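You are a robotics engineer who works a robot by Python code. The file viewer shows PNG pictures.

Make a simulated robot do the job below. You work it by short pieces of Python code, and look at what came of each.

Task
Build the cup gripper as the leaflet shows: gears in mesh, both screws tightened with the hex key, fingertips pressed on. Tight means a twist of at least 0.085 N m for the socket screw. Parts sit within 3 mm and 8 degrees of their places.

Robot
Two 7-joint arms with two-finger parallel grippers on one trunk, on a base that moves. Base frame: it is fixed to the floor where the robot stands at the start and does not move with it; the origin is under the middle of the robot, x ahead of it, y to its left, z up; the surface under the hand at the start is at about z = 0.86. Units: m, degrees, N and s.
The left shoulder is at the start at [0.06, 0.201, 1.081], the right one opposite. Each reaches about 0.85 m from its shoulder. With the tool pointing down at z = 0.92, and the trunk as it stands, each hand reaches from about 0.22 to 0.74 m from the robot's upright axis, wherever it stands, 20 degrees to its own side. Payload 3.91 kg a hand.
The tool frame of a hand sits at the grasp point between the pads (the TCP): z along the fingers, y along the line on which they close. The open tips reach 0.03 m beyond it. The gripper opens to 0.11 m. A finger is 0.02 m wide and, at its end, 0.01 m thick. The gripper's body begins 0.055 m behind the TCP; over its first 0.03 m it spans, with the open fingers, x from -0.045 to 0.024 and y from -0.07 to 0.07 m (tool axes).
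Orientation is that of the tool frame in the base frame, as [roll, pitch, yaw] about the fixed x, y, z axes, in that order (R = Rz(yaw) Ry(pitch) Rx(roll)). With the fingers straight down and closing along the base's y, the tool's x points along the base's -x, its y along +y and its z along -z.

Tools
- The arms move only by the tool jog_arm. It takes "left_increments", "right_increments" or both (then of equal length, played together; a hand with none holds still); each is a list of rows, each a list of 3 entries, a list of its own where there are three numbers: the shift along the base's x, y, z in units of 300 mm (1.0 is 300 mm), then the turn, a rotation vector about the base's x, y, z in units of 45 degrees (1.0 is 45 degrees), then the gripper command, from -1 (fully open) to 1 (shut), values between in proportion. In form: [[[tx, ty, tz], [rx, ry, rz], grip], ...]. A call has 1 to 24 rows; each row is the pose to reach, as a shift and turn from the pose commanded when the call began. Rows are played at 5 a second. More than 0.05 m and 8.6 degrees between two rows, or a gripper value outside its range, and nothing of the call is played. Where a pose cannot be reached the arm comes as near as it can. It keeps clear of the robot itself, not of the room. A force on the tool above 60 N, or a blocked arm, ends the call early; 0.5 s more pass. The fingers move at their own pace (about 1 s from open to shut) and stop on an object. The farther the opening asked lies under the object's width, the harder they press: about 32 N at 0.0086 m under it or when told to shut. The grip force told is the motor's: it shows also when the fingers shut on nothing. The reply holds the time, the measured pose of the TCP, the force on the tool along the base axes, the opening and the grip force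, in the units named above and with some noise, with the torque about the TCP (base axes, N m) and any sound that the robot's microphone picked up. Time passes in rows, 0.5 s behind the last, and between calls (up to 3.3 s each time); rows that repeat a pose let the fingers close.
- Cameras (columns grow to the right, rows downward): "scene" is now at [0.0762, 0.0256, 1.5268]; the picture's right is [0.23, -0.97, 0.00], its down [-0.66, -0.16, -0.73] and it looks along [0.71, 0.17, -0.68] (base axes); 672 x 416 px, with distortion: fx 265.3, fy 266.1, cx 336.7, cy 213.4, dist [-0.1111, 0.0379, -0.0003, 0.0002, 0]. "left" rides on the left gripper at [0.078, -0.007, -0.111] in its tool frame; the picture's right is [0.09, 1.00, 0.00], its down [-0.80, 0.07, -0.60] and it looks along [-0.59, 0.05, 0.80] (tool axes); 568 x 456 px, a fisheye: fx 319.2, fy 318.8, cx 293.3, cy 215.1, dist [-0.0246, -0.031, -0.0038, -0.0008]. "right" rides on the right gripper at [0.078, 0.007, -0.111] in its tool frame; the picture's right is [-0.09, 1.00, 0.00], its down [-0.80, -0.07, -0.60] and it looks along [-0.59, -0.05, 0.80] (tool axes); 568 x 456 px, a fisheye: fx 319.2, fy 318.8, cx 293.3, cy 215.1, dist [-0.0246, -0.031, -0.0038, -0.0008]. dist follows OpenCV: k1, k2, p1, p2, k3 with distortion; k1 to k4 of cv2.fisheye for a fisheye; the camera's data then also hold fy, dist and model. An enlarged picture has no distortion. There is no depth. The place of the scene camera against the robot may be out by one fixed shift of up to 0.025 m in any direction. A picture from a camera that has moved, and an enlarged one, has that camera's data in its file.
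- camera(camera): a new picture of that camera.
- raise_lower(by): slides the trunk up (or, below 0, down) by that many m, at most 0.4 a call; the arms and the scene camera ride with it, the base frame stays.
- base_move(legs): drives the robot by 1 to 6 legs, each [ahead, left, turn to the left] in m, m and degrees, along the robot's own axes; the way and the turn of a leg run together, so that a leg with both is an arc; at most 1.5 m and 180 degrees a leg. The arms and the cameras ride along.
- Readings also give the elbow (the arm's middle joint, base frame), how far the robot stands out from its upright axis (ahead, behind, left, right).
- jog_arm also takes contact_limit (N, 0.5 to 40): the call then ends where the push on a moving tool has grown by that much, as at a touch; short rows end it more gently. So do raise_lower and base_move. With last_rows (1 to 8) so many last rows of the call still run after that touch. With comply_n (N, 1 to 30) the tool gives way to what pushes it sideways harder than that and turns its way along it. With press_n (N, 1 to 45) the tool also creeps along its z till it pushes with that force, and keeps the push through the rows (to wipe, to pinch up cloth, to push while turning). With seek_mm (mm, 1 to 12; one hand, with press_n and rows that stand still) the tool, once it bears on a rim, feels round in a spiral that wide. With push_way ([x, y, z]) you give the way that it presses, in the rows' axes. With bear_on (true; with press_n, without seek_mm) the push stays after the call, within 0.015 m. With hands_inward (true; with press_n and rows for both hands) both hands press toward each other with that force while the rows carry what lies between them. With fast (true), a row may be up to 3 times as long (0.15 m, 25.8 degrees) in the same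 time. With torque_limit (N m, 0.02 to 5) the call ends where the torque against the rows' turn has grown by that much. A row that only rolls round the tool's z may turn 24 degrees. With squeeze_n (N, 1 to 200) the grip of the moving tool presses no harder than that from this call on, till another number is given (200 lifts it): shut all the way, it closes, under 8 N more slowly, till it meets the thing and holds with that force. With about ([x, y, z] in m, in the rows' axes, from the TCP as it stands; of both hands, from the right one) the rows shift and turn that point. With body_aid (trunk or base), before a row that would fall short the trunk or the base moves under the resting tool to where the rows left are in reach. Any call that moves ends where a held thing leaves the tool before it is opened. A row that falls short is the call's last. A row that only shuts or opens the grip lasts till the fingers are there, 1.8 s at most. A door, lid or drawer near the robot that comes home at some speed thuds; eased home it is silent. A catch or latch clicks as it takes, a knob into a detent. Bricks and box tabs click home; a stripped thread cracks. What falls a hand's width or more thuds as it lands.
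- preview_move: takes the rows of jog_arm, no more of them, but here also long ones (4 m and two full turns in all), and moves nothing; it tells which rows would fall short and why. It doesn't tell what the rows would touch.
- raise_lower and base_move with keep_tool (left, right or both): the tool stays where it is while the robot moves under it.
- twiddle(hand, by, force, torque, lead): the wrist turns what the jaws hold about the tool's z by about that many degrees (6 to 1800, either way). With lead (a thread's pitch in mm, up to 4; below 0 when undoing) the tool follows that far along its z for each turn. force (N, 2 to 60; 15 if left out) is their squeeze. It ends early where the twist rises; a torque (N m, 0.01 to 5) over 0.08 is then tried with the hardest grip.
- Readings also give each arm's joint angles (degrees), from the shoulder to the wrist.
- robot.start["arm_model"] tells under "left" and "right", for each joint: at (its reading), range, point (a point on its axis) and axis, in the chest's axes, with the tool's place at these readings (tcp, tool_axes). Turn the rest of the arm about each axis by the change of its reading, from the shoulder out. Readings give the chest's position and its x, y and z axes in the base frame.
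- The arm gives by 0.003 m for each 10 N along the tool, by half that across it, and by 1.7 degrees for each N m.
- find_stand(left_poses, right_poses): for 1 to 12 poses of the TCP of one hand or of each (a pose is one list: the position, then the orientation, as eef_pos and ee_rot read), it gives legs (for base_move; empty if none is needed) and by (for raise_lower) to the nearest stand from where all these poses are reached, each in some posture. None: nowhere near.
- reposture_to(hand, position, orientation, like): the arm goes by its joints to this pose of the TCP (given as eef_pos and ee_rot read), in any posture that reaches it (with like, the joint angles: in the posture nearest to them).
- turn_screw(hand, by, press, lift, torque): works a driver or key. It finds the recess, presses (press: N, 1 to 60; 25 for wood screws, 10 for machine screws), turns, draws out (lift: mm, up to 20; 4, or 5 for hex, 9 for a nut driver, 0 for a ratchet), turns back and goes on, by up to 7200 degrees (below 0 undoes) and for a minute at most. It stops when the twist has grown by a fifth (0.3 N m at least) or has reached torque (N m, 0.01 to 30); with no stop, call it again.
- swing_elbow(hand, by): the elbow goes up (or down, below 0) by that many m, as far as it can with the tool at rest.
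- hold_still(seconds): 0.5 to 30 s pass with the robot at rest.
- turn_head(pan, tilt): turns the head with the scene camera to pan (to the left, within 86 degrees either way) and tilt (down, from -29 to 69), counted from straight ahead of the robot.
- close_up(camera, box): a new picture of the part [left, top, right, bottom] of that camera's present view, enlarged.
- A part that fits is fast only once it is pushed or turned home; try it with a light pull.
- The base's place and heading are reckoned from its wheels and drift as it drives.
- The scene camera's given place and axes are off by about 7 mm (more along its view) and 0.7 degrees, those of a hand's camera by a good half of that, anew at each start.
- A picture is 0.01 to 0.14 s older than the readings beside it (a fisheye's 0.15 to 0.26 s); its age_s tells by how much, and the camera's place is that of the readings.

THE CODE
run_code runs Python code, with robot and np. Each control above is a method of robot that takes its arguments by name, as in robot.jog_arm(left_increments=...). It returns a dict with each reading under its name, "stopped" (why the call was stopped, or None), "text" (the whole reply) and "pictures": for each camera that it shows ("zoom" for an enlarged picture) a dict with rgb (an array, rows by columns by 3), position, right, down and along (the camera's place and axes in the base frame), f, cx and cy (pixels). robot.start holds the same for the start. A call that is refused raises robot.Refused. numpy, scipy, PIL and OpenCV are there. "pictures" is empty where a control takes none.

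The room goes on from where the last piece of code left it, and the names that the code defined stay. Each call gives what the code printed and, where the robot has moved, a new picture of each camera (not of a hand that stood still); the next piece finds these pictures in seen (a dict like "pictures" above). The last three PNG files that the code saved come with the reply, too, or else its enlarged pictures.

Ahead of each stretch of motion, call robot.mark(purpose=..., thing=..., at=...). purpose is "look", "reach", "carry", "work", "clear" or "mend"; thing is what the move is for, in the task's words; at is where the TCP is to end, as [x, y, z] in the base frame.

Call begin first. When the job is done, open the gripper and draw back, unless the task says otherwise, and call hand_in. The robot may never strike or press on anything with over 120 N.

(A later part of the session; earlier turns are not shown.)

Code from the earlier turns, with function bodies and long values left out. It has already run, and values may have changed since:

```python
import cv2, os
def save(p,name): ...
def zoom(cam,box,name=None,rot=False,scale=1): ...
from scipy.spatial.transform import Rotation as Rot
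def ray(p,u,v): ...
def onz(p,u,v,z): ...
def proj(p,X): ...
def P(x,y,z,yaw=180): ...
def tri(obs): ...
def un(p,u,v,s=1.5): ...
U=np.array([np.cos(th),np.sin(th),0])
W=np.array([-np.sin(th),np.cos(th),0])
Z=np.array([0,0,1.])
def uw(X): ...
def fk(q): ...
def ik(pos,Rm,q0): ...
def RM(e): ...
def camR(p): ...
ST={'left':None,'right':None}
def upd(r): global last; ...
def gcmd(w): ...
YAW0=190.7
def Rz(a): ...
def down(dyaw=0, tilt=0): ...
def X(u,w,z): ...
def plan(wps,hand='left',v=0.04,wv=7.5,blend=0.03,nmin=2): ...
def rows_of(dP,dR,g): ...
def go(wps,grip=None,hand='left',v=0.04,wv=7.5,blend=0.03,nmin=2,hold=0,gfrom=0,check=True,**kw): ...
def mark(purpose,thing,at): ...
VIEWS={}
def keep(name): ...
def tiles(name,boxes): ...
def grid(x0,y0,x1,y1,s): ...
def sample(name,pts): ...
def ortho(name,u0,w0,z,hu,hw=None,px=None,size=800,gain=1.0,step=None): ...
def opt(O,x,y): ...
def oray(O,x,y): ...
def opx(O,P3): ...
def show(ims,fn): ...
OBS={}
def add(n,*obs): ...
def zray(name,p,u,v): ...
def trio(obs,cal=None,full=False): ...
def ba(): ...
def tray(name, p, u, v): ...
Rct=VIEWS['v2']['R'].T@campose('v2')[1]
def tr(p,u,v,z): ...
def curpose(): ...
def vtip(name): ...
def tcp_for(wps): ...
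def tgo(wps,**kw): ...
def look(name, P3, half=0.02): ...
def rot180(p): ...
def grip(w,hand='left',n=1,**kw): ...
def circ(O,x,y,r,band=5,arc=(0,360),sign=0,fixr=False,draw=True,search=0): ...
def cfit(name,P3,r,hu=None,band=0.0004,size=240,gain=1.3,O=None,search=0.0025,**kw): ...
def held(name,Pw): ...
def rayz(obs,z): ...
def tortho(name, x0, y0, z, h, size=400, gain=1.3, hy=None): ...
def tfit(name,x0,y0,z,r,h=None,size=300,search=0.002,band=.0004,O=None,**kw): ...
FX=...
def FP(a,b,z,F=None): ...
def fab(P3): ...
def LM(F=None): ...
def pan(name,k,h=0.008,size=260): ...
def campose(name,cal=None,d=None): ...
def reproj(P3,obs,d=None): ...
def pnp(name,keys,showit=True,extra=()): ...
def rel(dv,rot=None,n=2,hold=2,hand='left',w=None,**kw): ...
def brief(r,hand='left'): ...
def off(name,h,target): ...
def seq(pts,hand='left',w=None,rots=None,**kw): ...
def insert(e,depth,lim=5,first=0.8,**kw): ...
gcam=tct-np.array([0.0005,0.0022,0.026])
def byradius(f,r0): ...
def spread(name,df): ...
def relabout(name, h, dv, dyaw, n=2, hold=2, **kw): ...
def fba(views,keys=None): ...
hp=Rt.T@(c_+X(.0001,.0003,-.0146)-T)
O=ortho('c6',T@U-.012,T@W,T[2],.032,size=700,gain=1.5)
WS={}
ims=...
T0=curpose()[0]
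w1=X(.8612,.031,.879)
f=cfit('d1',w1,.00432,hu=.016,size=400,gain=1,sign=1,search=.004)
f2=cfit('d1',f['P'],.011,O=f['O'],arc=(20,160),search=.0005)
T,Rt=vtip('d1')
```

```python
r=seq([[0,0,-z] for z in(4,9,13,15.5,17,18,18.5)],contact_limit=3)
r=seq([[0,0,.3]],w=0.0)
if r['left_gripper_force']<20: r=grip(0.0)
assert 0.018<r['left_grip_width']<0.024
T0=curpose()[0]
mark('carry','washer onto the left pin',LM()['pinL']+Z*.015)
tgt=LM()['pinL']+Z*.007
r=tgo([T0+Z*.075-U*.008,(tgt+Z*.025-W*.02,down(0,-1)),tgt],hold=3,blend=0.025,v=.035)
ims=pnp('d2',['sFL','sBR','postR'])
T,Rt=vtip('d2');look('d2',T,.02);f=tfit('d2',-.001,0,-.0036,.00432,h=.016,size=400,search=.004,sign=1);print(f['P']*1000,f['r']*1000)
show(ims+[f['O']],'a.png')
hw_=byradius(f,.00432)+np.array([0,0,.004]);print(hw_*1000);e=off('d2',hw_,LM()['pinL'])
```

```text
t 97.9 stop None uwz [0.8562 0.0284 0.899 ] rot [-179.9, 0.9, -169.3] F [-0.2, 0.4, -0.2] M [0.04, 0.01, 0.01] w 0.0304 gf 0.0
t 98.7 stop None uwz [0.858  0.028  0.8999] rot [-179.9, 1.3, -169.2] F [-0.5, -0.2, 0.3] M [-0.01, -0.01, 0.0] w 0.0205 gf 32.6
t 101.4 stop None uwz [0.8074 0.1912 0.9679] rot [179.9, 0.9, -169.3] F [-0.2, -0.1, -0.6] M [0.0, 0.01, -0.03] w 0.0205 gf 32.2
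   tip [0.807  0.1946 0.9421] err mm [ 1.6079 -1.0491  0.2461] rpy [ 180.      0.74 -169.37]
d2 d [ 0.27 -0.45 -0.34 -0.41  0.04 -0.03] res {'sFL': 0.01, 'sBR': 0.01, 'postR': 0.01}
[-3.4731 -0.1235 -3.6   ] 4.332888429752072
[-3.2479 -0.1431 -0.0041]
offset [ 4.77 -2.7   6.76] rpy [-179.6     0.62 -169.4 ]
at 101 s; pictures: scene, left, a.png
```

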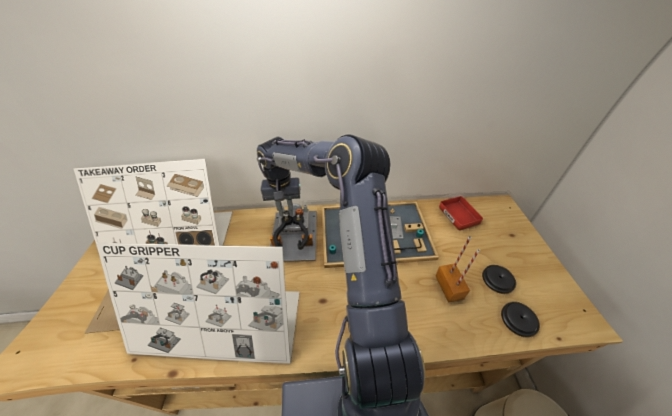

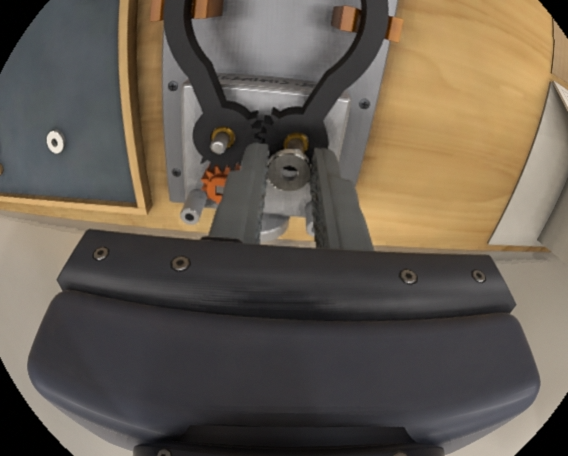

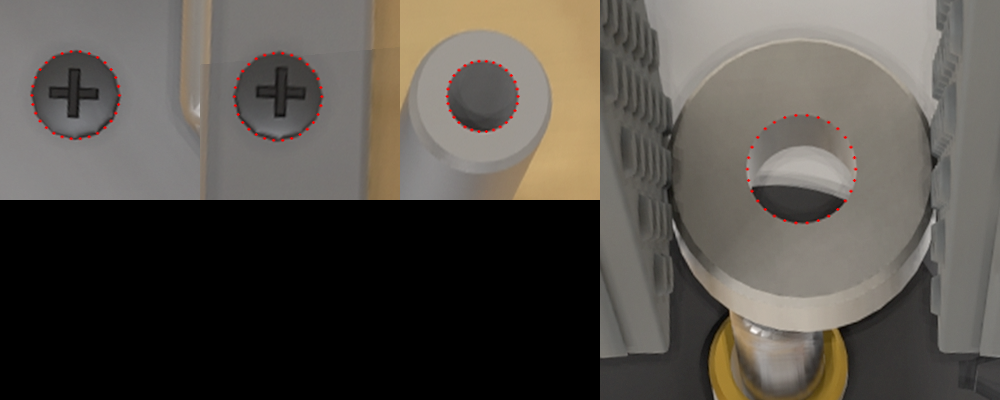

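```python
def seat(name,h,target,keys,e,thing,above=1.2,seek=2.5,press=5,bias=(-.4,-.2),**kw):
    r=rel([-e[0]+bias[0],-e[1]+bias[1],-(e[2]-above)],n=3,hold=0)
    mark('work',thing,ST['left'][0]-Z*.012)
    r=seq([[0,0,0]]*2,press_n=press,seek_mm=seek,**kw)
    ims=pnp(name,keys);return off(name,h,target)
e=seat('d3',hw_,LM()['pinL'],['sFL','sBR'],e,'washer onto the left pin')
T,Rt=vtip('d3');t=look('d3',T,.025);show([rot180(t)],'a.png')
```

```text
t 102.4 stop None uwz [0.8004 0.1951 0.9617] rot [-180.0, 0.9, -169.3] F [0.7, -0.2, -0.1] M [-0.01, 0.04, -0.04] w 0.0205 gf 32.6
t 109.8 stop stopped in row 2 (left hand): it sank and bears again, or is held from two sides; the commanded pose is now the measured one uwz [0.8021 0.1932 0.95  ] rot [179.5, 1.0, -169.5] F [0.9, 3.3, -0.1] M [0.05, 0.01, 0.02] w 0.0205 gf 32.3
  >> the left tool went since the first touch: [0.0004, -0.0012, 0.0002]
  >> stopped in row 2 (left hand): it sank and bears again, or is held from two sides; the commanded pose is now the measured one
d3 d [-0.02  0.19 -0.1  -0.41  0.05  0.08] res {'sFL': 0.01, 'sBR': 0.01}
offset [ -0.41  -0.3  -10.83] rpy [ 179.83    0.69 -169.54]
at 110 s; pictures: scene, left, a.png
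```

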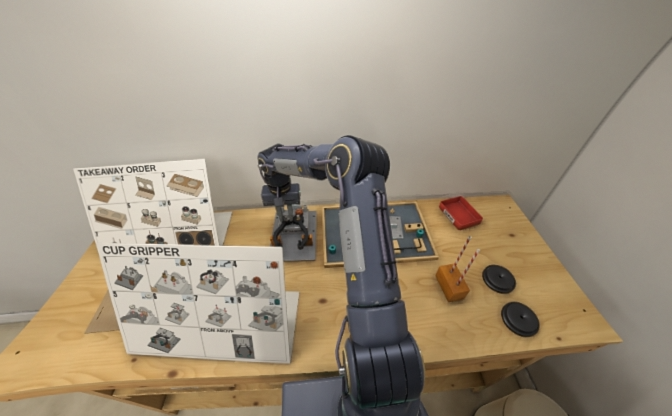

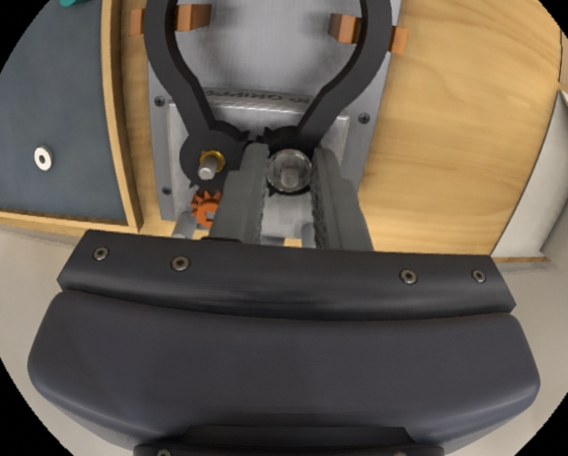

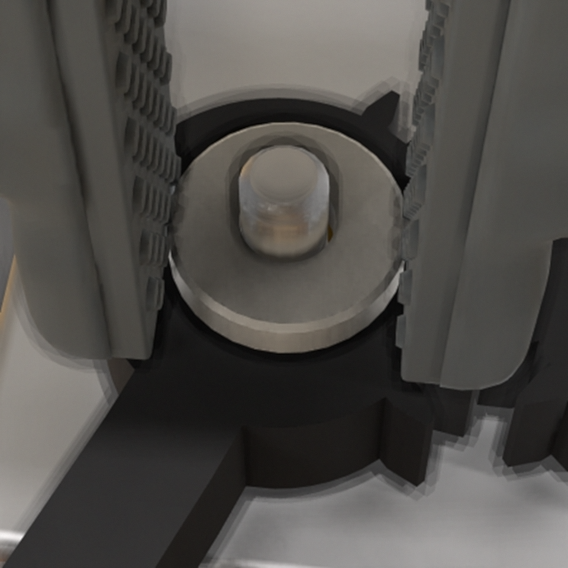

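```python
mark('clear','washer',ST['left'][0]+Z*.04)
r=grip(0.030)
T0=curpose()[0]
w2=X(.827,-.0108,.879)
mark('reach','second washer',w2+Z*.025)
r=tgo([T0+Z*.045,(X(.815,.06,.965),down(0,0)),(w2+Z*.04,down(0,0)),w2+Z*.008],hold=1,blend=0.02,v=.035)
look('d4',w2,.02);f=cfit('d4',w2,.00432,hu=.016,size=300,gain=1,sign=1,search=.004)
T,Rt=vtip('d4');dd=(uw(f['P'])-uw(T))*1000;print(dd,f['r'])
assert np.abs(dd[:2]).max()<3.5
r=seq([[dd[0]*.7,dd[1]*.7,dd[2]+z] for z in(4,0,-2.5,-4,-5,-5.7)],contact_limit=3)
r=seq([[0,0,.2]],w=0.0)
if r['left_gripper_force']<20: r=grip(0.0)
assert 0.018<r['left_grip_width']<0.024
T0=curpose()[0]
mark('carry','washer onto the right pin',LM()['pinR']+Z*.015)
tgt=LM()['pinR']+Z*.006
r=tgo([T0+Z*.075,(tgt+Z*.025-W*.02,down(0,0)),tgt],hold=3,blend=0.025,v=.035)
ims=pnp('d5',['sFR','sBR','postL'])
T,Rt=vtip('d5');look('d5',T,.02);f=tfit('d5',-.001,0,-.0036,.00432,h=.016,size=400,search=.004,sign=1);print(f['P']*1000,f['r']*1000)
show(ims+[f['O']],'a.png')
hw_=byradius(f,.00432)+np.array([0,0,.004]);print(hw_*1000);e=off('d5',hw_,LM()['pinR'])
```

```text
t 110.8 stop None uwz [0.801  0.1918 0.9501] rot [179.5, 1.0, -169.5] F [-0.9, -0.6, 1.1] M [0.0, 0.0, 0.04] w 0.0296 gf 0.1
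t 113.9 stop None uwz [ 0.826  -0.0139  0.9133] rot [-179.9, 0.2, -169.4] F [-0.8, -1.0, -0.4] M [0.0, -0.02, 0.01] w 0.0296 gf 0.0
   tip [ 0.8249 -0.0121  0.8875] err mm [-2.1087 -1.32    0.5227] rpy [-179.89    0.3  -169.53]
[ 0.8011  1.8109 -8.5227] 0.004300844146801667
t 115.4 stop None uwz [ 0.8265 -0.0113  0.8995] rot [-179.9, 0.4, -169.4] F [0.3, -0.2, 2.1] M [0.04, -0.03, 0.03] w 0.0296 gf 0.0
t 116.2 stop None uwz [ 0.8263 -0.0116  0.8997] rot [-179.9, 0.3, -169.5] F [0.1, 0.1, 0.9] M [-0.02, 0.0, -0.02] w 0.0206 gf 32.4
t 118.9 stop None uwz [0.8055 0.1522 0.9681] rot [-179.9, -0.2, -168.9] F [0.8, 0.0, -0.4] M [0.0, 0.0, 0.01] w 0.0204 gf 31.9
   tip [0.8049 0.1553 0.9422] err mm [ 0.8732 -0.3286  1.4375] rpy [ 179.93   -0.36 -169.09]
d5 d [ 0.7   0.22 -0.36 -0.38  0.    0.02] res {'sFR': 0.01, 'sBR': 0.01, 'postL': 0.0}
[-0.8699 -0.1072 -3.6   ] 4.378821349837824
[ 0.112  -0.1956 -1.4248]
offset [ 1.32 -1.33  8.37] rpy [-179.69   -0.43 -169.07]
at 119 s; pictures: scene, left, a.png
```

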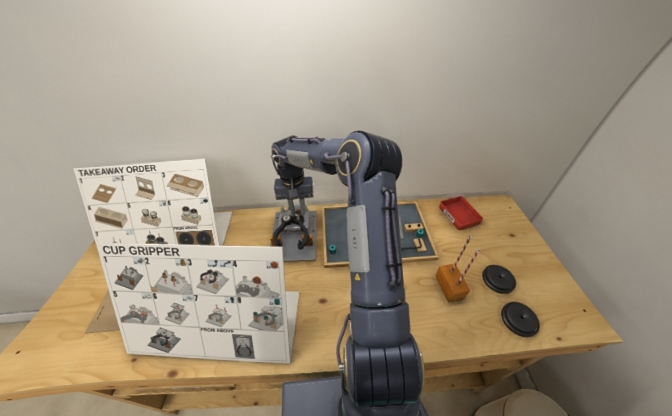

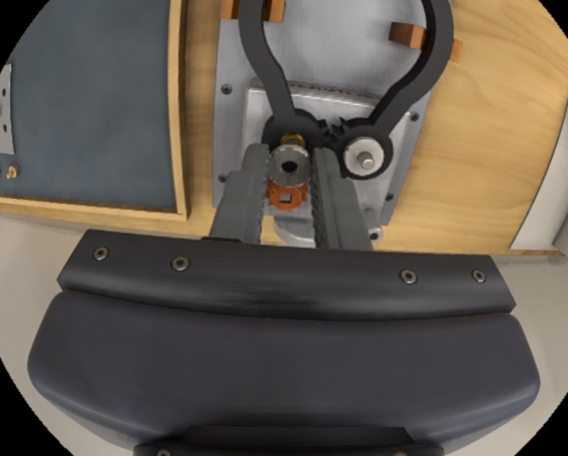

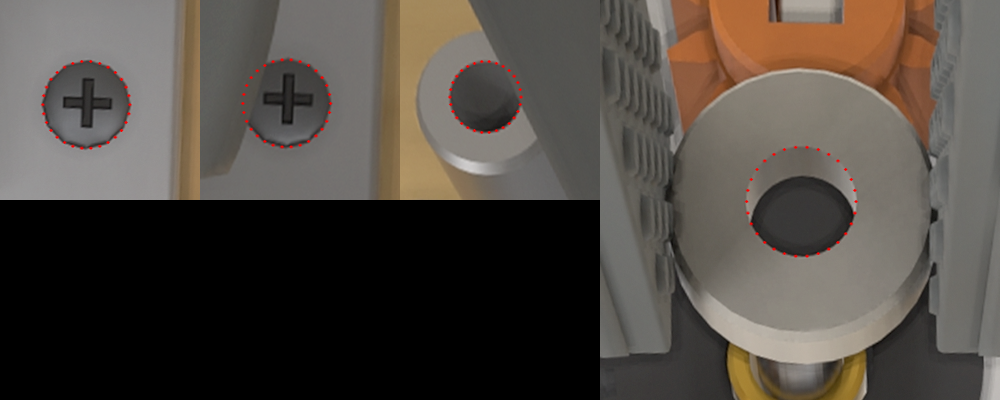

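```python
hw_=np.array([-.0005,-.00014,-.0002]);e=off('d5',hw_,LM()['pinR'])
def lower(e,depth,lim=3,bias=(-.3,-.15),gain=.9):
    a,b=gain*(-e[0]+bias[0]),gain*(-e[1]+bias[1]);h=e[2]
    zs=[h*.35,h*.65,h-.5,h+1,h+3];n=max(1,int(np.ceil((depth-5)/4)));zs+=list(np.linspace(h+3,h+depth-2,n+1)[1:])+[h+depth]
    return seq([[a*s,b*s,-z] for s,z in zip([.7]+[1]*30,zs)],contact_limit=lim)
r=lower(e,13)
ims=pnp('d6',['sFR','sBR']);e=off('d6',hw_,LM()['pinR'])
T,Rt=vtip('d6');t=look('d6',T,.025);show([rot180(t)],'a.png')
```

```text
offset [ 1.92 -1.28  7.14] rpy [-179.69   -0.43 -169.07]
t 120.7 stop stopped in row 6 (left hand): the force on the tool changed by as much as was asked; the commanded pose now lies on the row's line, as far along as the tool got uwz [0.8027 0.1524 0.961 ] rot [-179.9, -0.2, -168.9] F [-0.5, -0.1, 1.0] M [0.01, -0.04, -0.03] w 0.0204 gf 32.2
  >> stopped in row 6 (left hand): the force on the tool changed by as much as was asked; the commanded pose now lies on the row's line, as far along as the tool got
d6 d [-0.13  0.25 -0.31 -0.38  0.1  -0.04] res {'sFR': 0.01, 'sBR': 0.01}
offset [-0.96 -0.52 -0.19] rpy [-179.76   -0.43 -169.07]
at 121 s; pictures: scene, left, a.png
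```

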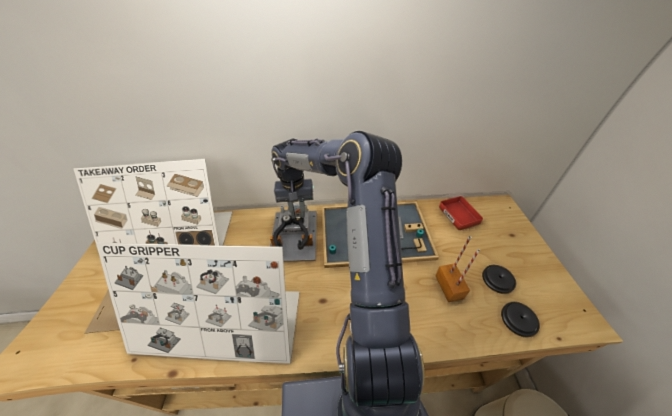

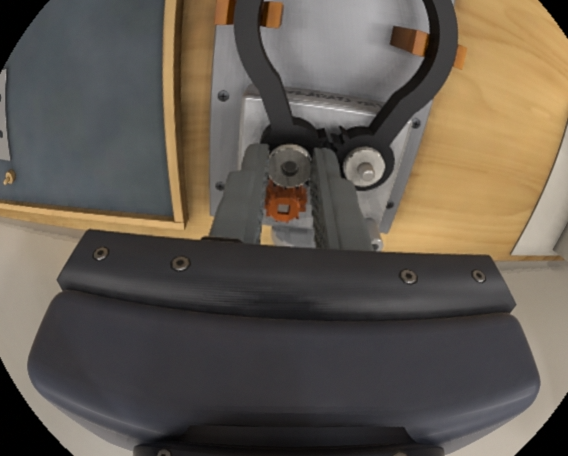

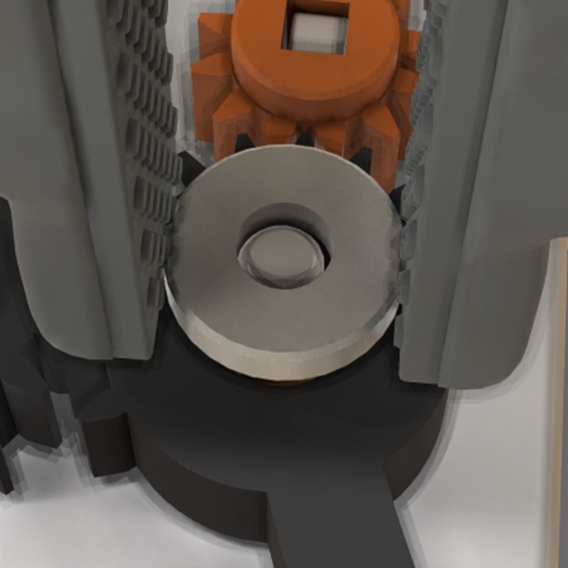

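```python
mark('work','washer onto the right pin',ST['left'][0]-Z*.011)
r=seq([[0,0,0]]*2,press_n=5,seek_mm=2)
ims=pnp('d7',['sFR','sBR']);e=off('d7',hw_,LM()['pinR'])
T,Rt=vtip('d7');t=look('d7',T,.025);show([rot180(t)],'a.png')
for k in('h1','h2','h3','h4','c1','c2','c3'): print(k,uw(trio(OBS[k])))
Ok=[ortho(v,.78,-.155,.888,.035,size=500,gain=1) for v in('v1','v2')];show(Ok,'b.png')
```

```text
t 127.9 stop stopped in row 2 (left hand): it sank and bears again, or is held from two sides; the commanded pose is now the measured one uwz [0.8031 0.1545 0.9489] rot [-179.5, -0.7, -169.0] F [-0.9, -1.7, 0.1] M [-0.05, -0.01, 0.03] w 0.0204 gf 31.9
  >> the left tool went since the first touch: [0.0008, 0.001, 0.0001]
  >> stopped in row 2 (left hand): it sank and bears again, or is held from two sides; the commanded pose is now the measured one
d7 d [ 0.39  0.11  0.22 -0.4  -0.02  0.01] res {'sFR': 0.0, 'sBR': 0.0}
offset [ -0.36   0.16 -11.02] rpy [-179.22   -0.86 -169.07]
h1 [ 0.8045 -0.1313  0.8781]
h2 [ 0.7654 -0.1261  0.8775]
h3 [ 0.8175 -0.1862  0.8783]
h4 [ 0.739  -0.176   0.8773]
c1 [ 0.8356 -0.1225  0.8781]
c2 [ 0.826  -0.1972  0.878 ]
c3 [ 0.7375 -0.11    0.8777]
at 128 s; pictures: scene, left, a.png, b.png
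```

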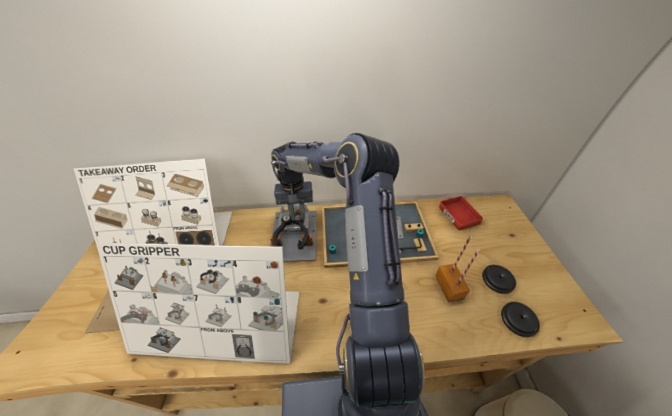

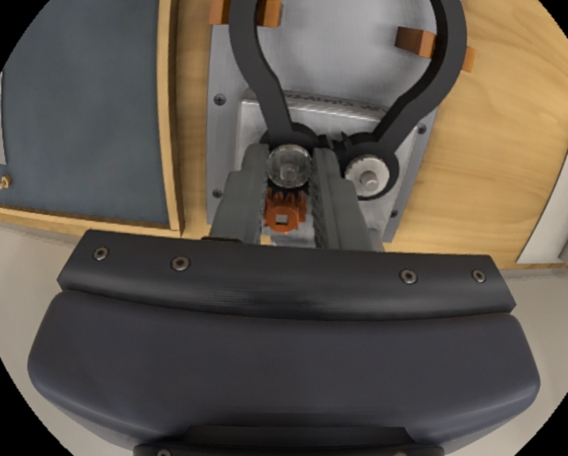

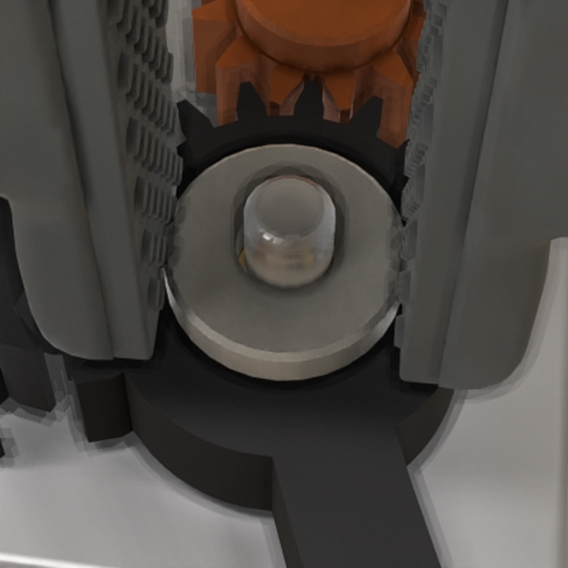

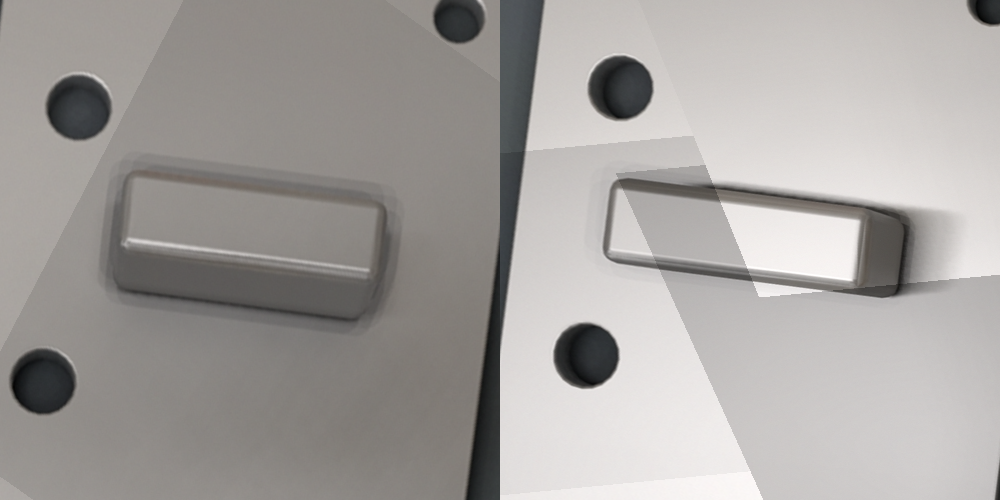

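```python
mark('clear','washer',ST['left'][0]+Z*.04)
r=grip(0.030)
T0=curpose()[0]
hc=trio([oray(Ok[0],252,224),oray(Ok[1],237,234)]);print(uw(hc))
mark('reach','cover',hc+Z*.015)
gp=hc.copy();gp[2]=.8805
r=tgo([T0+Z*.045,(X(.79,.0,.975),down(-45)),(gp+Z*.06+W*.01,down(-97.3)),gp+Z*.028],hold=2,blend=0.02,v=.04,wv=8.3)
look('e1',[trio(OBS[k]) for k in('h1','h2')]+[hc],.02)
T,Rt=vtip('e1');O=tortho('e1',.005,0,T[2]-.878,.05,size=700,gain=1.);show([O],'a.png')
fs=[tfit('e1',.026,y,T[2]-.878,.0047,search=.005,sign=1) for y in(.02,-.02)];print([(f['P']*1000,f['r']) for f in fs])
```

```text
t 129.4 stop None uwz [0.8023 0.1542 0.9492] rot [-179.6, -0.8, -169.0] F [-0.2, -0.5, -0.3] M [0.03, -0.03, -0.01] w 0.0304 gf 0.2
[ 0.7818 -0.155   0.8918]
t 133.3 stop None uwz [ 0.7795 -0.1546  0.9351] rot [-179.6, 0.5, 93.6] F [0.3, 0.1, 1.0] M [-0.01, 0.01, -0.01] w 0.0304 gf 0.0
   tip [ 0.7812 -0.154   0.9088] err mm [-0.6644  1.0451  0.3336] rpy [-179.76    0.39   93.51]
[(array([24.3737, 21.3318, 30.8336]), np.float64(0.004563028905895977)), (array([ 24.5212, -18.1205,  30.8336]), np.float64(0.004571570823022176))]
at 133 s; pictures: scene, left, a.png
```

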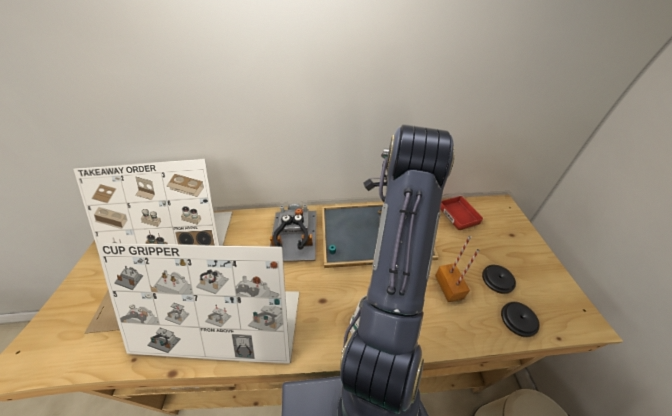

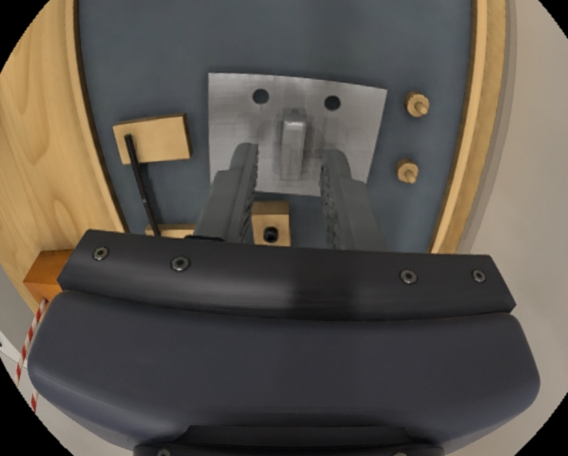

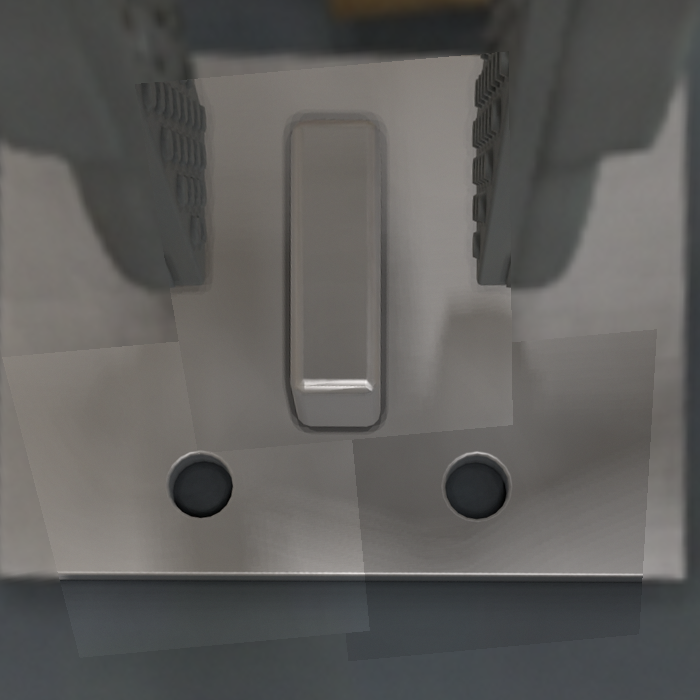

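```python
d=uw(Rt@np.array([-1.3,1.5,0]))
r=seq([[d[0]*s,d[1]*s,-z] for s,z in((.6,4),(1,13),(1,23),(1,28.5),(1,30.3))])
r=grip(0.0)
assert 0.009<r['left_grip_width']<0.014
T0=curpose()[0]
Rg=down(FX['psi'])
hcv=np.array([.0252,0,.0068])
mark('carry','cover onto the pins and posts',FP(0,0,FX['zpin'])-Rg@hcv)
tgt=FP(0,0,FX['zpin'])+Z*.007-Rg@hcv
r=tgo([T0+Z*.07,(X(.785,.0,.985),down(-45)),(tgt+Z*.03-W*.025-U*.01,Rg),tgt],hold=2,blend=0.02,v=.04,wv=8.3)
ims=pnp('e2',['sFL','sFR'])
T,Rt=vtip('e2');look('e2',[T+Rt@np.array([x,y,.003]) for x,y in((.025,.02),(.025,-.02),(-.027,.04),(-.027,-.04))],.013)
fs=[tfit('e2',.025,y,.003,.0046,search=.004,sign=0) for y in(.02,-.02)];print([(f['P']*1000,f['r']) for f in fs])
show(ims+[f['O'] for f in fs],'a.png')
```

```text
t 134.6 stop None uwz [ 0.7827 -0.1559  0.9038] rot [-179.8, 0.5, 93.8] F [0.2, 0.6, 0.3] M [0.01, -0.03, 0.0] w 0.0304 gf 0.0
t 135.4 stop None uwz [ 0.7827 -0.1557  0.9039] rot [-179.6, 0.5, 93.6] F [-1.0, -0.6, 0.1] M [0.05, -0.04, -0.01] w 0.011 gf 31.9
t 139.3 stop None uwz [0.8299 0.176  0.9785] rot [179.6, 0.2, -171.2] F [1.0, -1.3, -1.4] M [-0.02, 0.02, 0.0] w 0.011 gf 31.7
   tip [0.8314 0.1796 0.9528] err mm [1.4484 4.824  4.1413] rpy [ 179.55    0.04 -171.33]
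e2 d [-0.15 -0.83 -0.33 -0.55  0.08  0.  ] res {'sFL': 0.01, 'sFR': 0.0}
[(array([23.4202, 20.2854,  3.    ]), np.float64(0.0047992915806526915)), (array([ 24.3519, -19.9847,   3.    ]), np.float64(0.00416922213605946))]
at 139 s; pictures: scene, left, a.png
```

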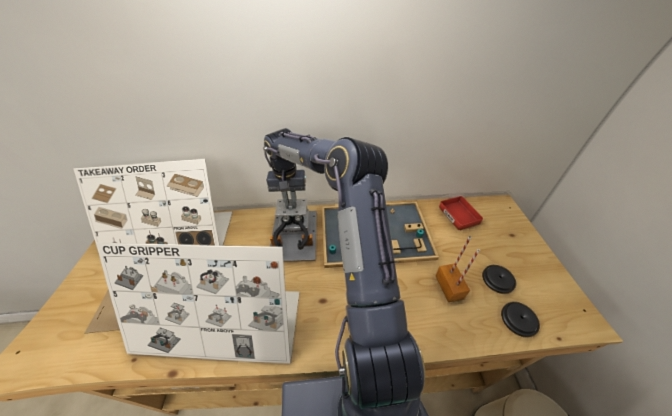

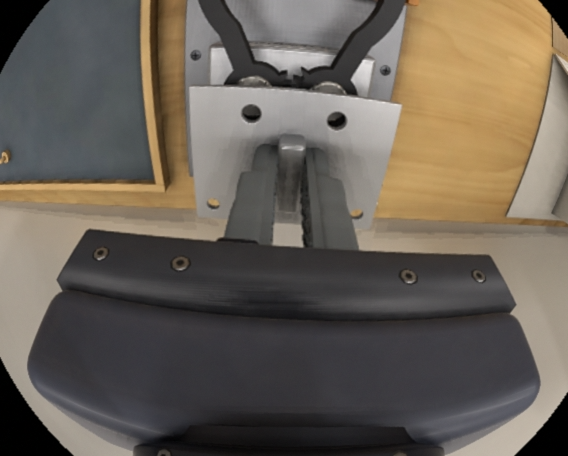

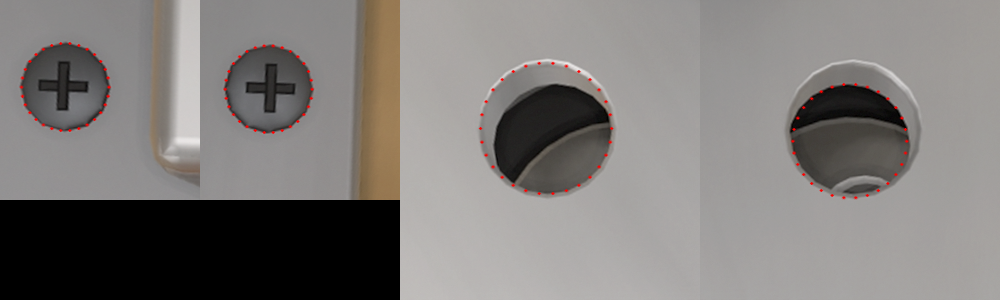

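```python
hcv=np.array([.02403,-.00013,.0053]);e=off('e2',hcv,FP(0,0,FX['zpin']))
r=rel([-e[0]*.9-.3,-e[1]*.9,-(e[2]-3)],n=3,hold=2)
ims=pnp('e3',['sFL','sFR']);e=off('e3',hcv,FP(0,0,FX['zpin']))
print('yaw err',Rot.from_matrix(vtip('e3')[1]).as_euler('xyz',degrees=True)[2]+360-YAW0-FX['psi'])
r=lower(e,9,lim=4,gain=.7)
ims=pnp('e4',['sFL','sFR']);e=off('e4',hcv,FP(0,0,FX['zpin']))
T,Rt=vtip('e4');look('e4',[T+Rt@np.array([x,y,.003]) for x,y in((.025,.02),(.025,-.02),(-.027,.04),(-.027,-.04))],.013)
show([tortho('e4',0,0,.0013,.042,size=600,hy=.055,gain=1)],'a.png')
```

```text
offset [ 1.85  2.65 12.09] rpy [-179.92   -0.12 -171.33]
t 140.4 stop None uwz [0.8292 0.1721 0.9681] rot [179.6, 0.2, -171.2] F [-0.1, -0.1, -0.1] M [0.02, -0.02, 0.0] w 0.011 gf 31.6
e3 d [ 0.01  0.1   0.53 -0.4   0.04  0.02] res {'sFL': 0.01, 'sFR': 0.01}
offset [ 0.55 -0.59  2.45] rpy [ 179.92   -0.03 -171.31]
yaw err -0.1302187730232074
t 142.4 stop stopped in row 7 (left hand): the force on the tool changed by as much as was asked; the commanded pose now lies on the row's line, as far along as the tool got uwz [0.8282 0.1721 0.9605] rot [179.6, 0.2, -171.2] F [0.1, 1.1, 0.2] M [0.01, 0.0, 0.01] w 0.011 gf 32.0
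  >> stopped in row 7 (left hand): the force on the tool changed by as much as was asked; the commanded pose now lies on the row's line, as far along as the tool got
e4 d [-0.95  0.39  0.62 -0.35  0.15  0.05] res {'sFL': 0.01, 'sFR': 0.01}
offset [-0.84 -0.54 -6.19] rpy [ 179.96   -0.17 -171.34]
at 142 s; pictures: scene, left, a.png
```

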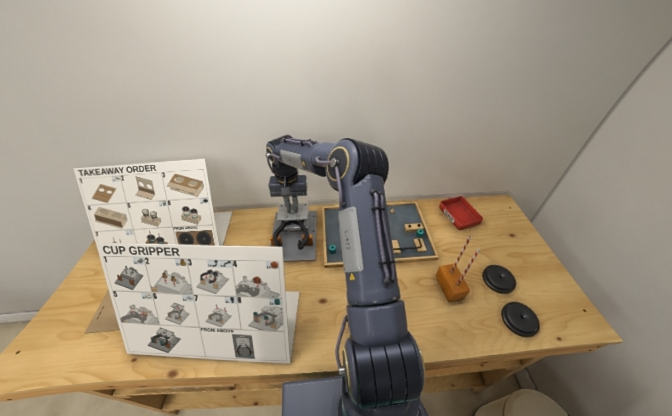

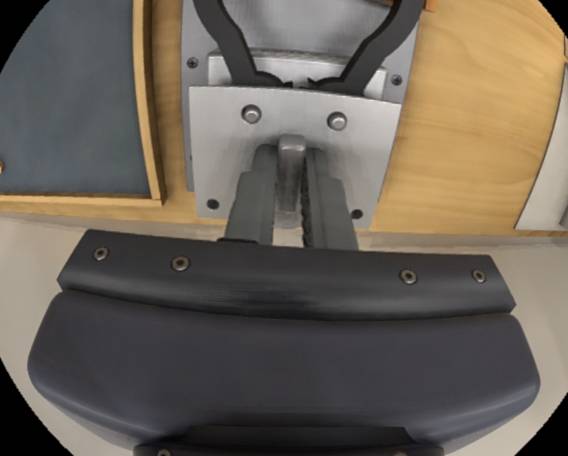

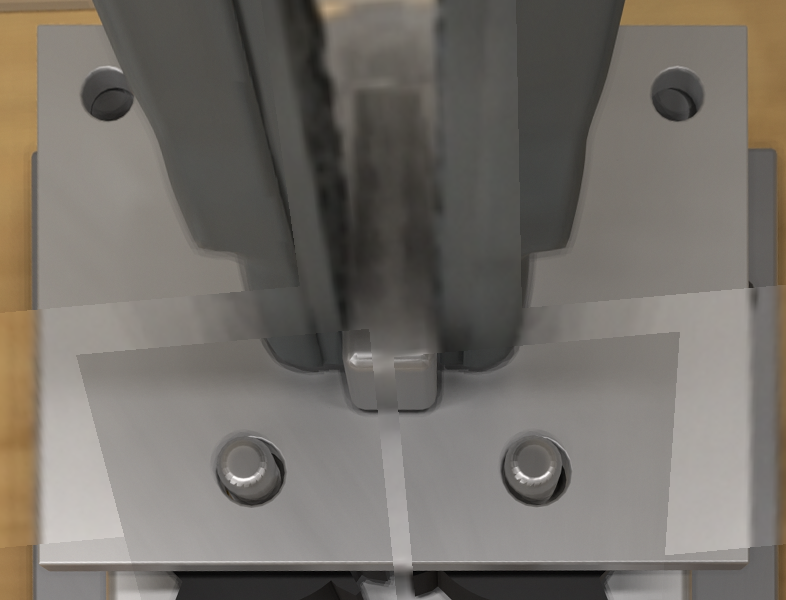

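```python
mark('clear','cover',ST['left'][0]+Z*.04)
r=grip(0.020)
T0=curpose()[0]
s1=X(.766,-.2132,.8944)
mark('reach','screw',s1+Z*.02)
r=tgo([T0+Z*.04,(X(.79,-.10,.975),down(0)),(s1+Z*.045+W*.01,down(0)),s1+Z*.014],hold=2,blend=0.025,v=.04,grip=0.018)
look('s1',[s1,X(.7657,-.2449,.8944),X(.69,-.16,.885),X(.69,-.22,.885)],.018)
f=ortho('s1',.76,-.225,.8944,.022,.035,size=900,gain=1.7);show([f],'a.png');OS1=f
cz=zoom('left',[20,330,200,456],'b.png',rot=True)
```

```text
t 143.2 stop None uwz [0.8284 0.1721 0.9607] rot [179.6, 0.2, -171.3] F [0.7, -0.2, -0.8] M [0.04, 0.0, 0.04] w 0.0205 gf 0.0
t 147.0 stop None uwz [ 0.7669 -0.2154  0.9343] rot [-179.9, 0.2, -169.1] F [0.0, -0.1, 0.6] M [-0.04, 0.0, 0.0] w 0.0182 gf 0.1
   tip [ 0.7664 -0.2124  0.908 ] err mm [ 0.4227  0.8466 -0.4127] rpy [-179.99    0.04 -169.17]
at 147 s; pictures: scene, left, a.png, b.png
```

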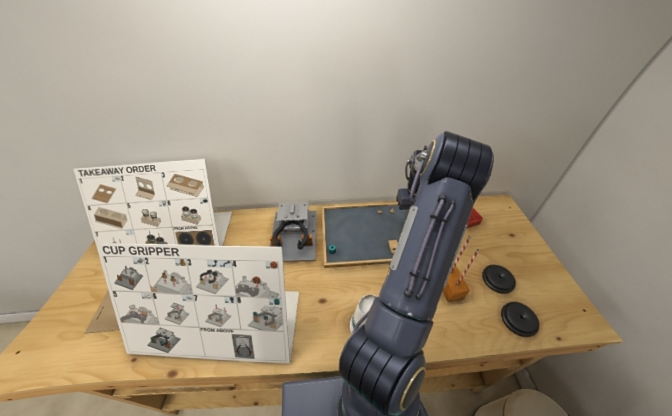

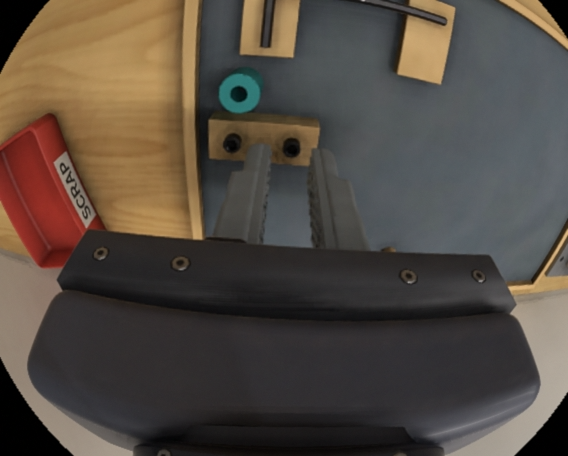

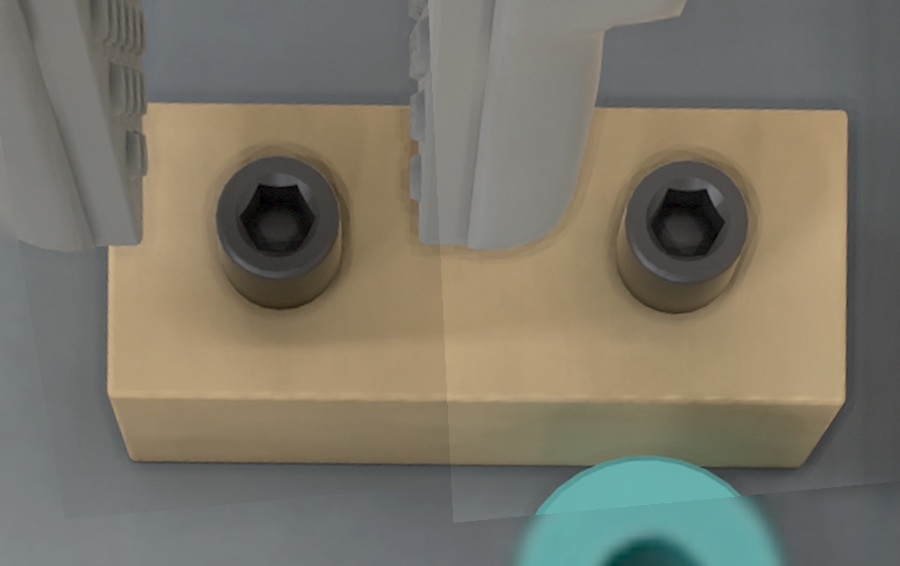

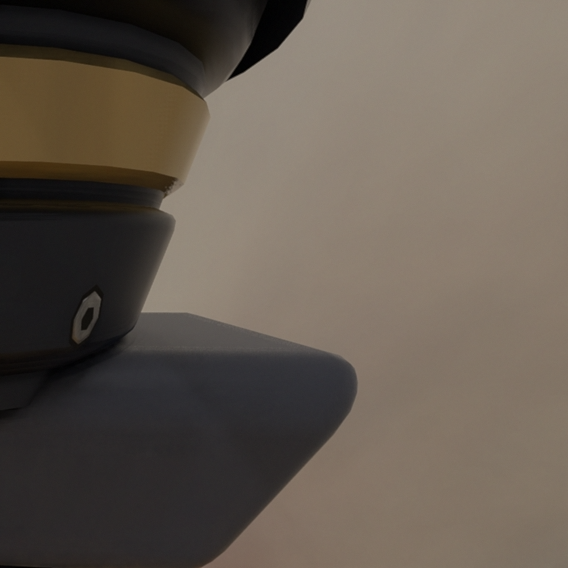

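```python
c1_=VIEWS['v1']['cam']['rgb'][400:456,60:120];c0_=VIEWS['v0']['cam']['rgb'][400:456,465:525]
def big(a,s=8): 
    a=a.astype(float);a=(a-np.percentile(a,30))/(np.percentile(a,99)-np.percentile(a,30)+1e-6);return cv2.resize((np.clip(a,0,1)*255).astype(np.uint8),None,fx=s,fy=s,interpolation=cv2.INTER_CUBIC)
show([big(c1_),big(c0_)],'a.png')
rz=zoom('right',[240,100,480,250],'b.png',rot=True)
sz=zoom('scene',[490,60,672,260],'c.png')
```

```text
at 147 s; pictures: a.png, b.png, c.png
```

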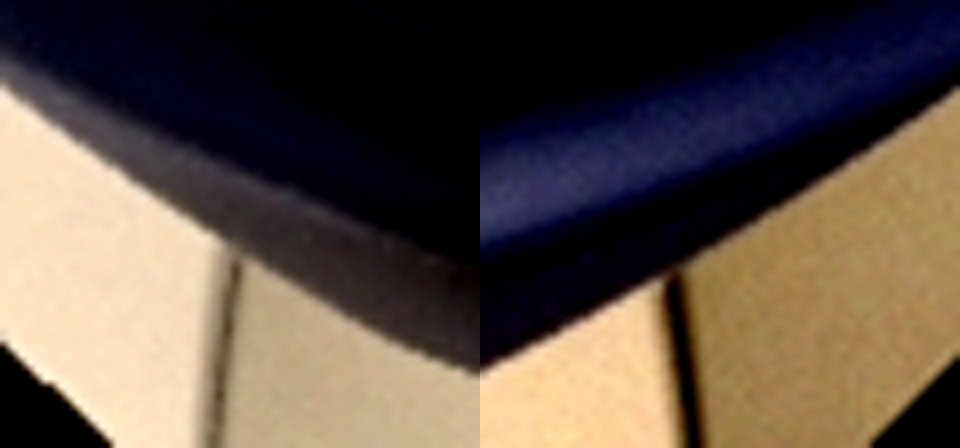

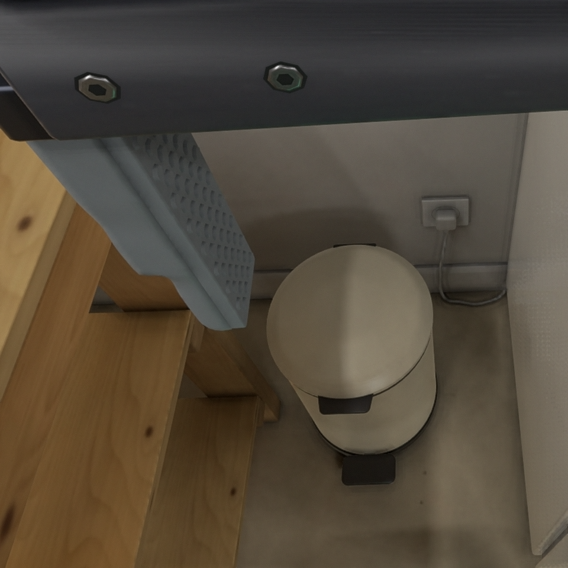

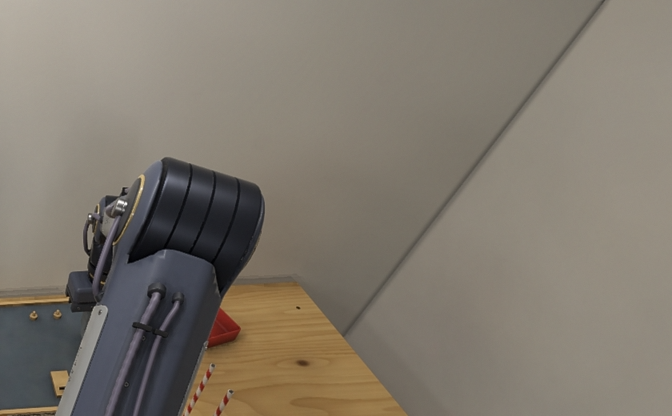

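```python
def rawobs(name,u,v):
    p=VIEWS[name]['cam'];o,d=ray(p,u,v);c=camR(p).T@d;return (name,c[:2]/c[2])
def wray(ob):
    o,Rc=campose(ob[0]);d=Rc@np.r_[ob[1],1];return uw(o),uw(d/np.linalg.norm(d))
for n,u,v in(('v1',60+226/8-.5,400+340/8-.5),('v0',465+(684-480)/8-.5,400+360/8-.5)):
    o,d=wray(rawobs(n,u,v));print(n,o,d,[round(o[0]+d[0]*(w_-o[1])/d[1],4) for w_ in(-.86,-.88,-.90,-.92)])
for xy in((347,333),(603,2)):
    o,d=ray(sz,*xy);o=uw(o);d=uw(d);print('scene',[round(o[0]+d[0]*(w_-o[1])/d[1],4) for w_ in(-.86,-.88,-.90,-.92)])
print('table BR',uw(onz(sz,297,282,.86)),uw(onz(sz,5,298,.86)))
print('skirting floor',uw(onz(*un(rz,470,290,1),0)),uw(onz(*un(rz,262,298,1),0)),'top',uw(onz(*un(rz,470,264,1),0.08)))
# back edge of the bench from the hand camera
Os=[ortho(v,.90,w_,.864,.04,.03,size=320,gain=1.3) for v,w_ in(('c1',-.2),('g1',-.3),('d1',-.03),('d2',.27),('f1',.26),('c0',.05))];show(Os,'a.png')
# gripper outline in the tip frame
for nm,u,v in(('rail near corner R',88,230),('rail near corner L',503,256),('rail top R',58,285),('rail top L',516,305)):
    d=Rct@np.r_[rawobs('s1',u,v)[1],1];print(nm,[(gcam+d*(x-gcam[0])/d[0]).round(4) for x in(.012,.018,.024)])
```

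```text
v1 [ 0.6503 -0.1249  1.194 ] [ 0.3419 -0.9386 -0.045 ] [np.float64(0.9181), np.float64(0.9254), np.float64(0.9326), np.float64(0.9399)]
v0 [ 0.3653 -0.2345  1.3105] [ 0.651  -0.758  -0.0404] [np.float64(0.9025), np.float64(0.9197), np.float64(0.9369), np.float64(0.9541)]
scene [np.float64(0.904), np.float64(0.9192), np.float64(0.9344), np.float64(0.9496)]
scene [np.float64(0.9127), np.float64(0.9281), np.float64(0.9434), np.float64(0.9588)]
table BR [ 0.9161 -0.6791  0.86  ] [ 0.9138 -0.0948  0.86  ]
skirting floor [-0.0078 -0.878   0.    ] [ 0.4392 -0.8836  0.    ] top [-0.0074 -0.8975  0.08  ]
rail near corner R [array([ 0.012 , -0.0657, -0.0736]), array([ 0.018 , -0.0598, -0.0802]), array([ 0.024 , -0.0539, -0.0867])]
rail near corner L [array([ 0.012 ,  0.0746, -0.0738]), array([ 0.018 ,  0.0665, -0.0804]), array([ 0.024 ,  0.0584, -0.0869])]
rail top R [array([ 0.012 , -0.0647, -0.0974]), array([ 0.018 , -0.0589, -0.1016]), array([ 0.024 , -0.0532, -0.1058])]
rail top L [array([ 0.012 ,  0.0678, -0.0963]), array([ 0.018 ,  0.0603, -0.1006]), array([ 0.024 ,  0.0529, -0.1049])]
at 147 s; pictures: a.png
```

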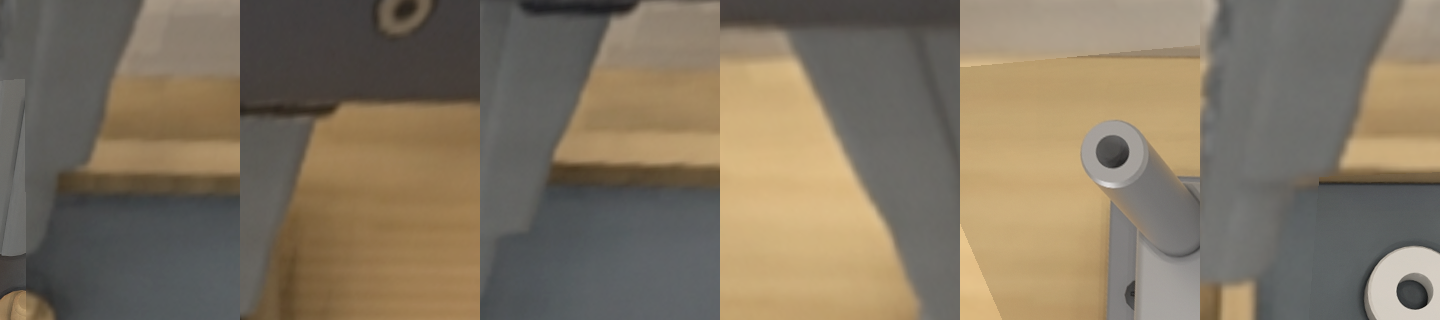

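```python
r=seq([[-1.2*s,.6*s,-z] for s,z in((.7,3),(1,9),(1,14),(1,17),(1,18.5),(1,19.5),(1,20.3))],contact_limit=3)
def headfit(name,z=-.0052,x0=0,search=.004):
    T,Rt=curpose();look(name,T,.014);f=tfit(name,x0,0,z,.0048,h=.012,size=400,search=search,arc=(-10,190),sign=1);print('head',f['P']*1000,f['r']*1000);return f
f=headfit('s2');show([f['O']],'a.png')
```

```text
t 148.8 stop None uwz [ 0.7632 -0.2138  0.9152] rot [-179.9, 0.2, -169.0] F [0.2, -0.1, 1.0] M [0.03, -0.04, 0.02] w 0.0182 gf 0.0
head [-0.1036 -2.2013 -5.2   ] 4.729492698439953
at 149 s; pictures: scene, left, a.png
```

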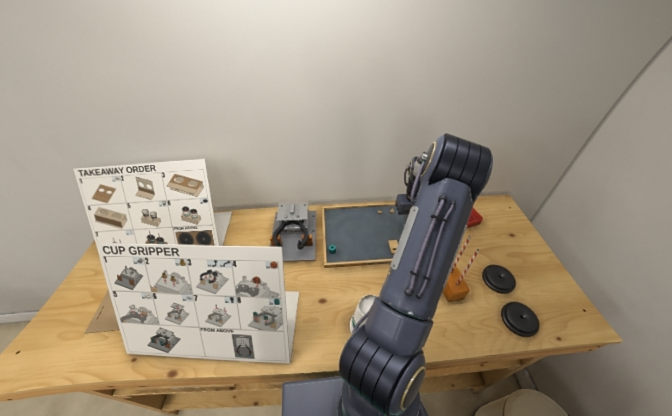

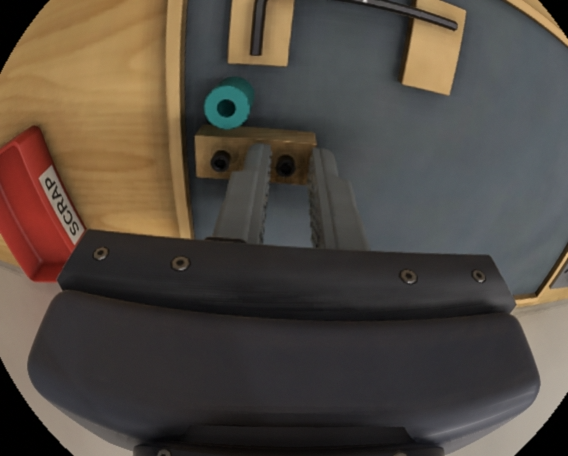

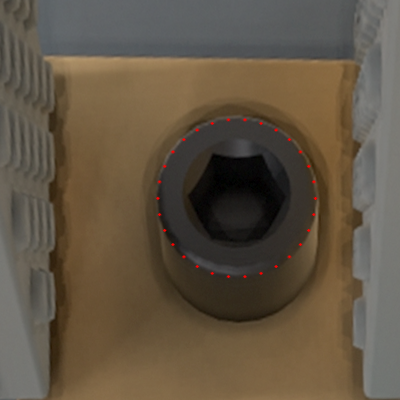

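```python
r=seq([[0,-1.7,.2]]*2,w=[.018,.018])
r=grip(0.0)
assert 0.007<r['left_grip_width']<0.012
T0=curpose()[0]
PL=LM()['postL']
mark('carry','screw into the left post',PL+Z*.035)
tgt=PL+Z*(.004+.014+.008)
r=tgo([T0+Z*.03,T0+Z*.075+W*.02,(X(.83,.10,.985),down(12)),(tgt+Z*.02-W*.02,down(20)),tgt],hold=3,blend=0.015,v=.04)
f=headfit('s3');T,Rt=vtip('s3');t=look('s3',T-Z*.008,.022)
show([f['O'],rot180(t)],'a.png')
```

```text
t 149.3 stop None uwz [ 0.7634 -0.2141  0.9159] rot [180.0, 0.2, -169.1] F [-0.9, 0.5, 1.0] M [0.0, 0.03, -0.05] w 0.0186 gf 0.5
t 150.1 stop None uwz [ 0.7633 -0.2158  0.915 ] rot [180.0, 0.1, -169.1] F [-0.7, -0.1, 0.5] M [-0.02, 0.0, -0.01] w 0.0088 gf 31.7
t 154.4 stop None uwz [0.8599 0.2097 0.9826] rot [-179.8, 0.2, -149.1] F [-0.6, 0.2, -0.6] M [-0.03, 0.02, 0.01] w 0.0088 gf 32.2
   tip [0.8601 0.2132 0.956 ] err mm [ 1.3355 -0.6563  2.0669] rpy [-179.88    0.07 -149.3 ]
head [-1.7256 -0.1578 -5.2   ] 4.755965408743936
at 154 s; pictures: scene, left, a.png
```

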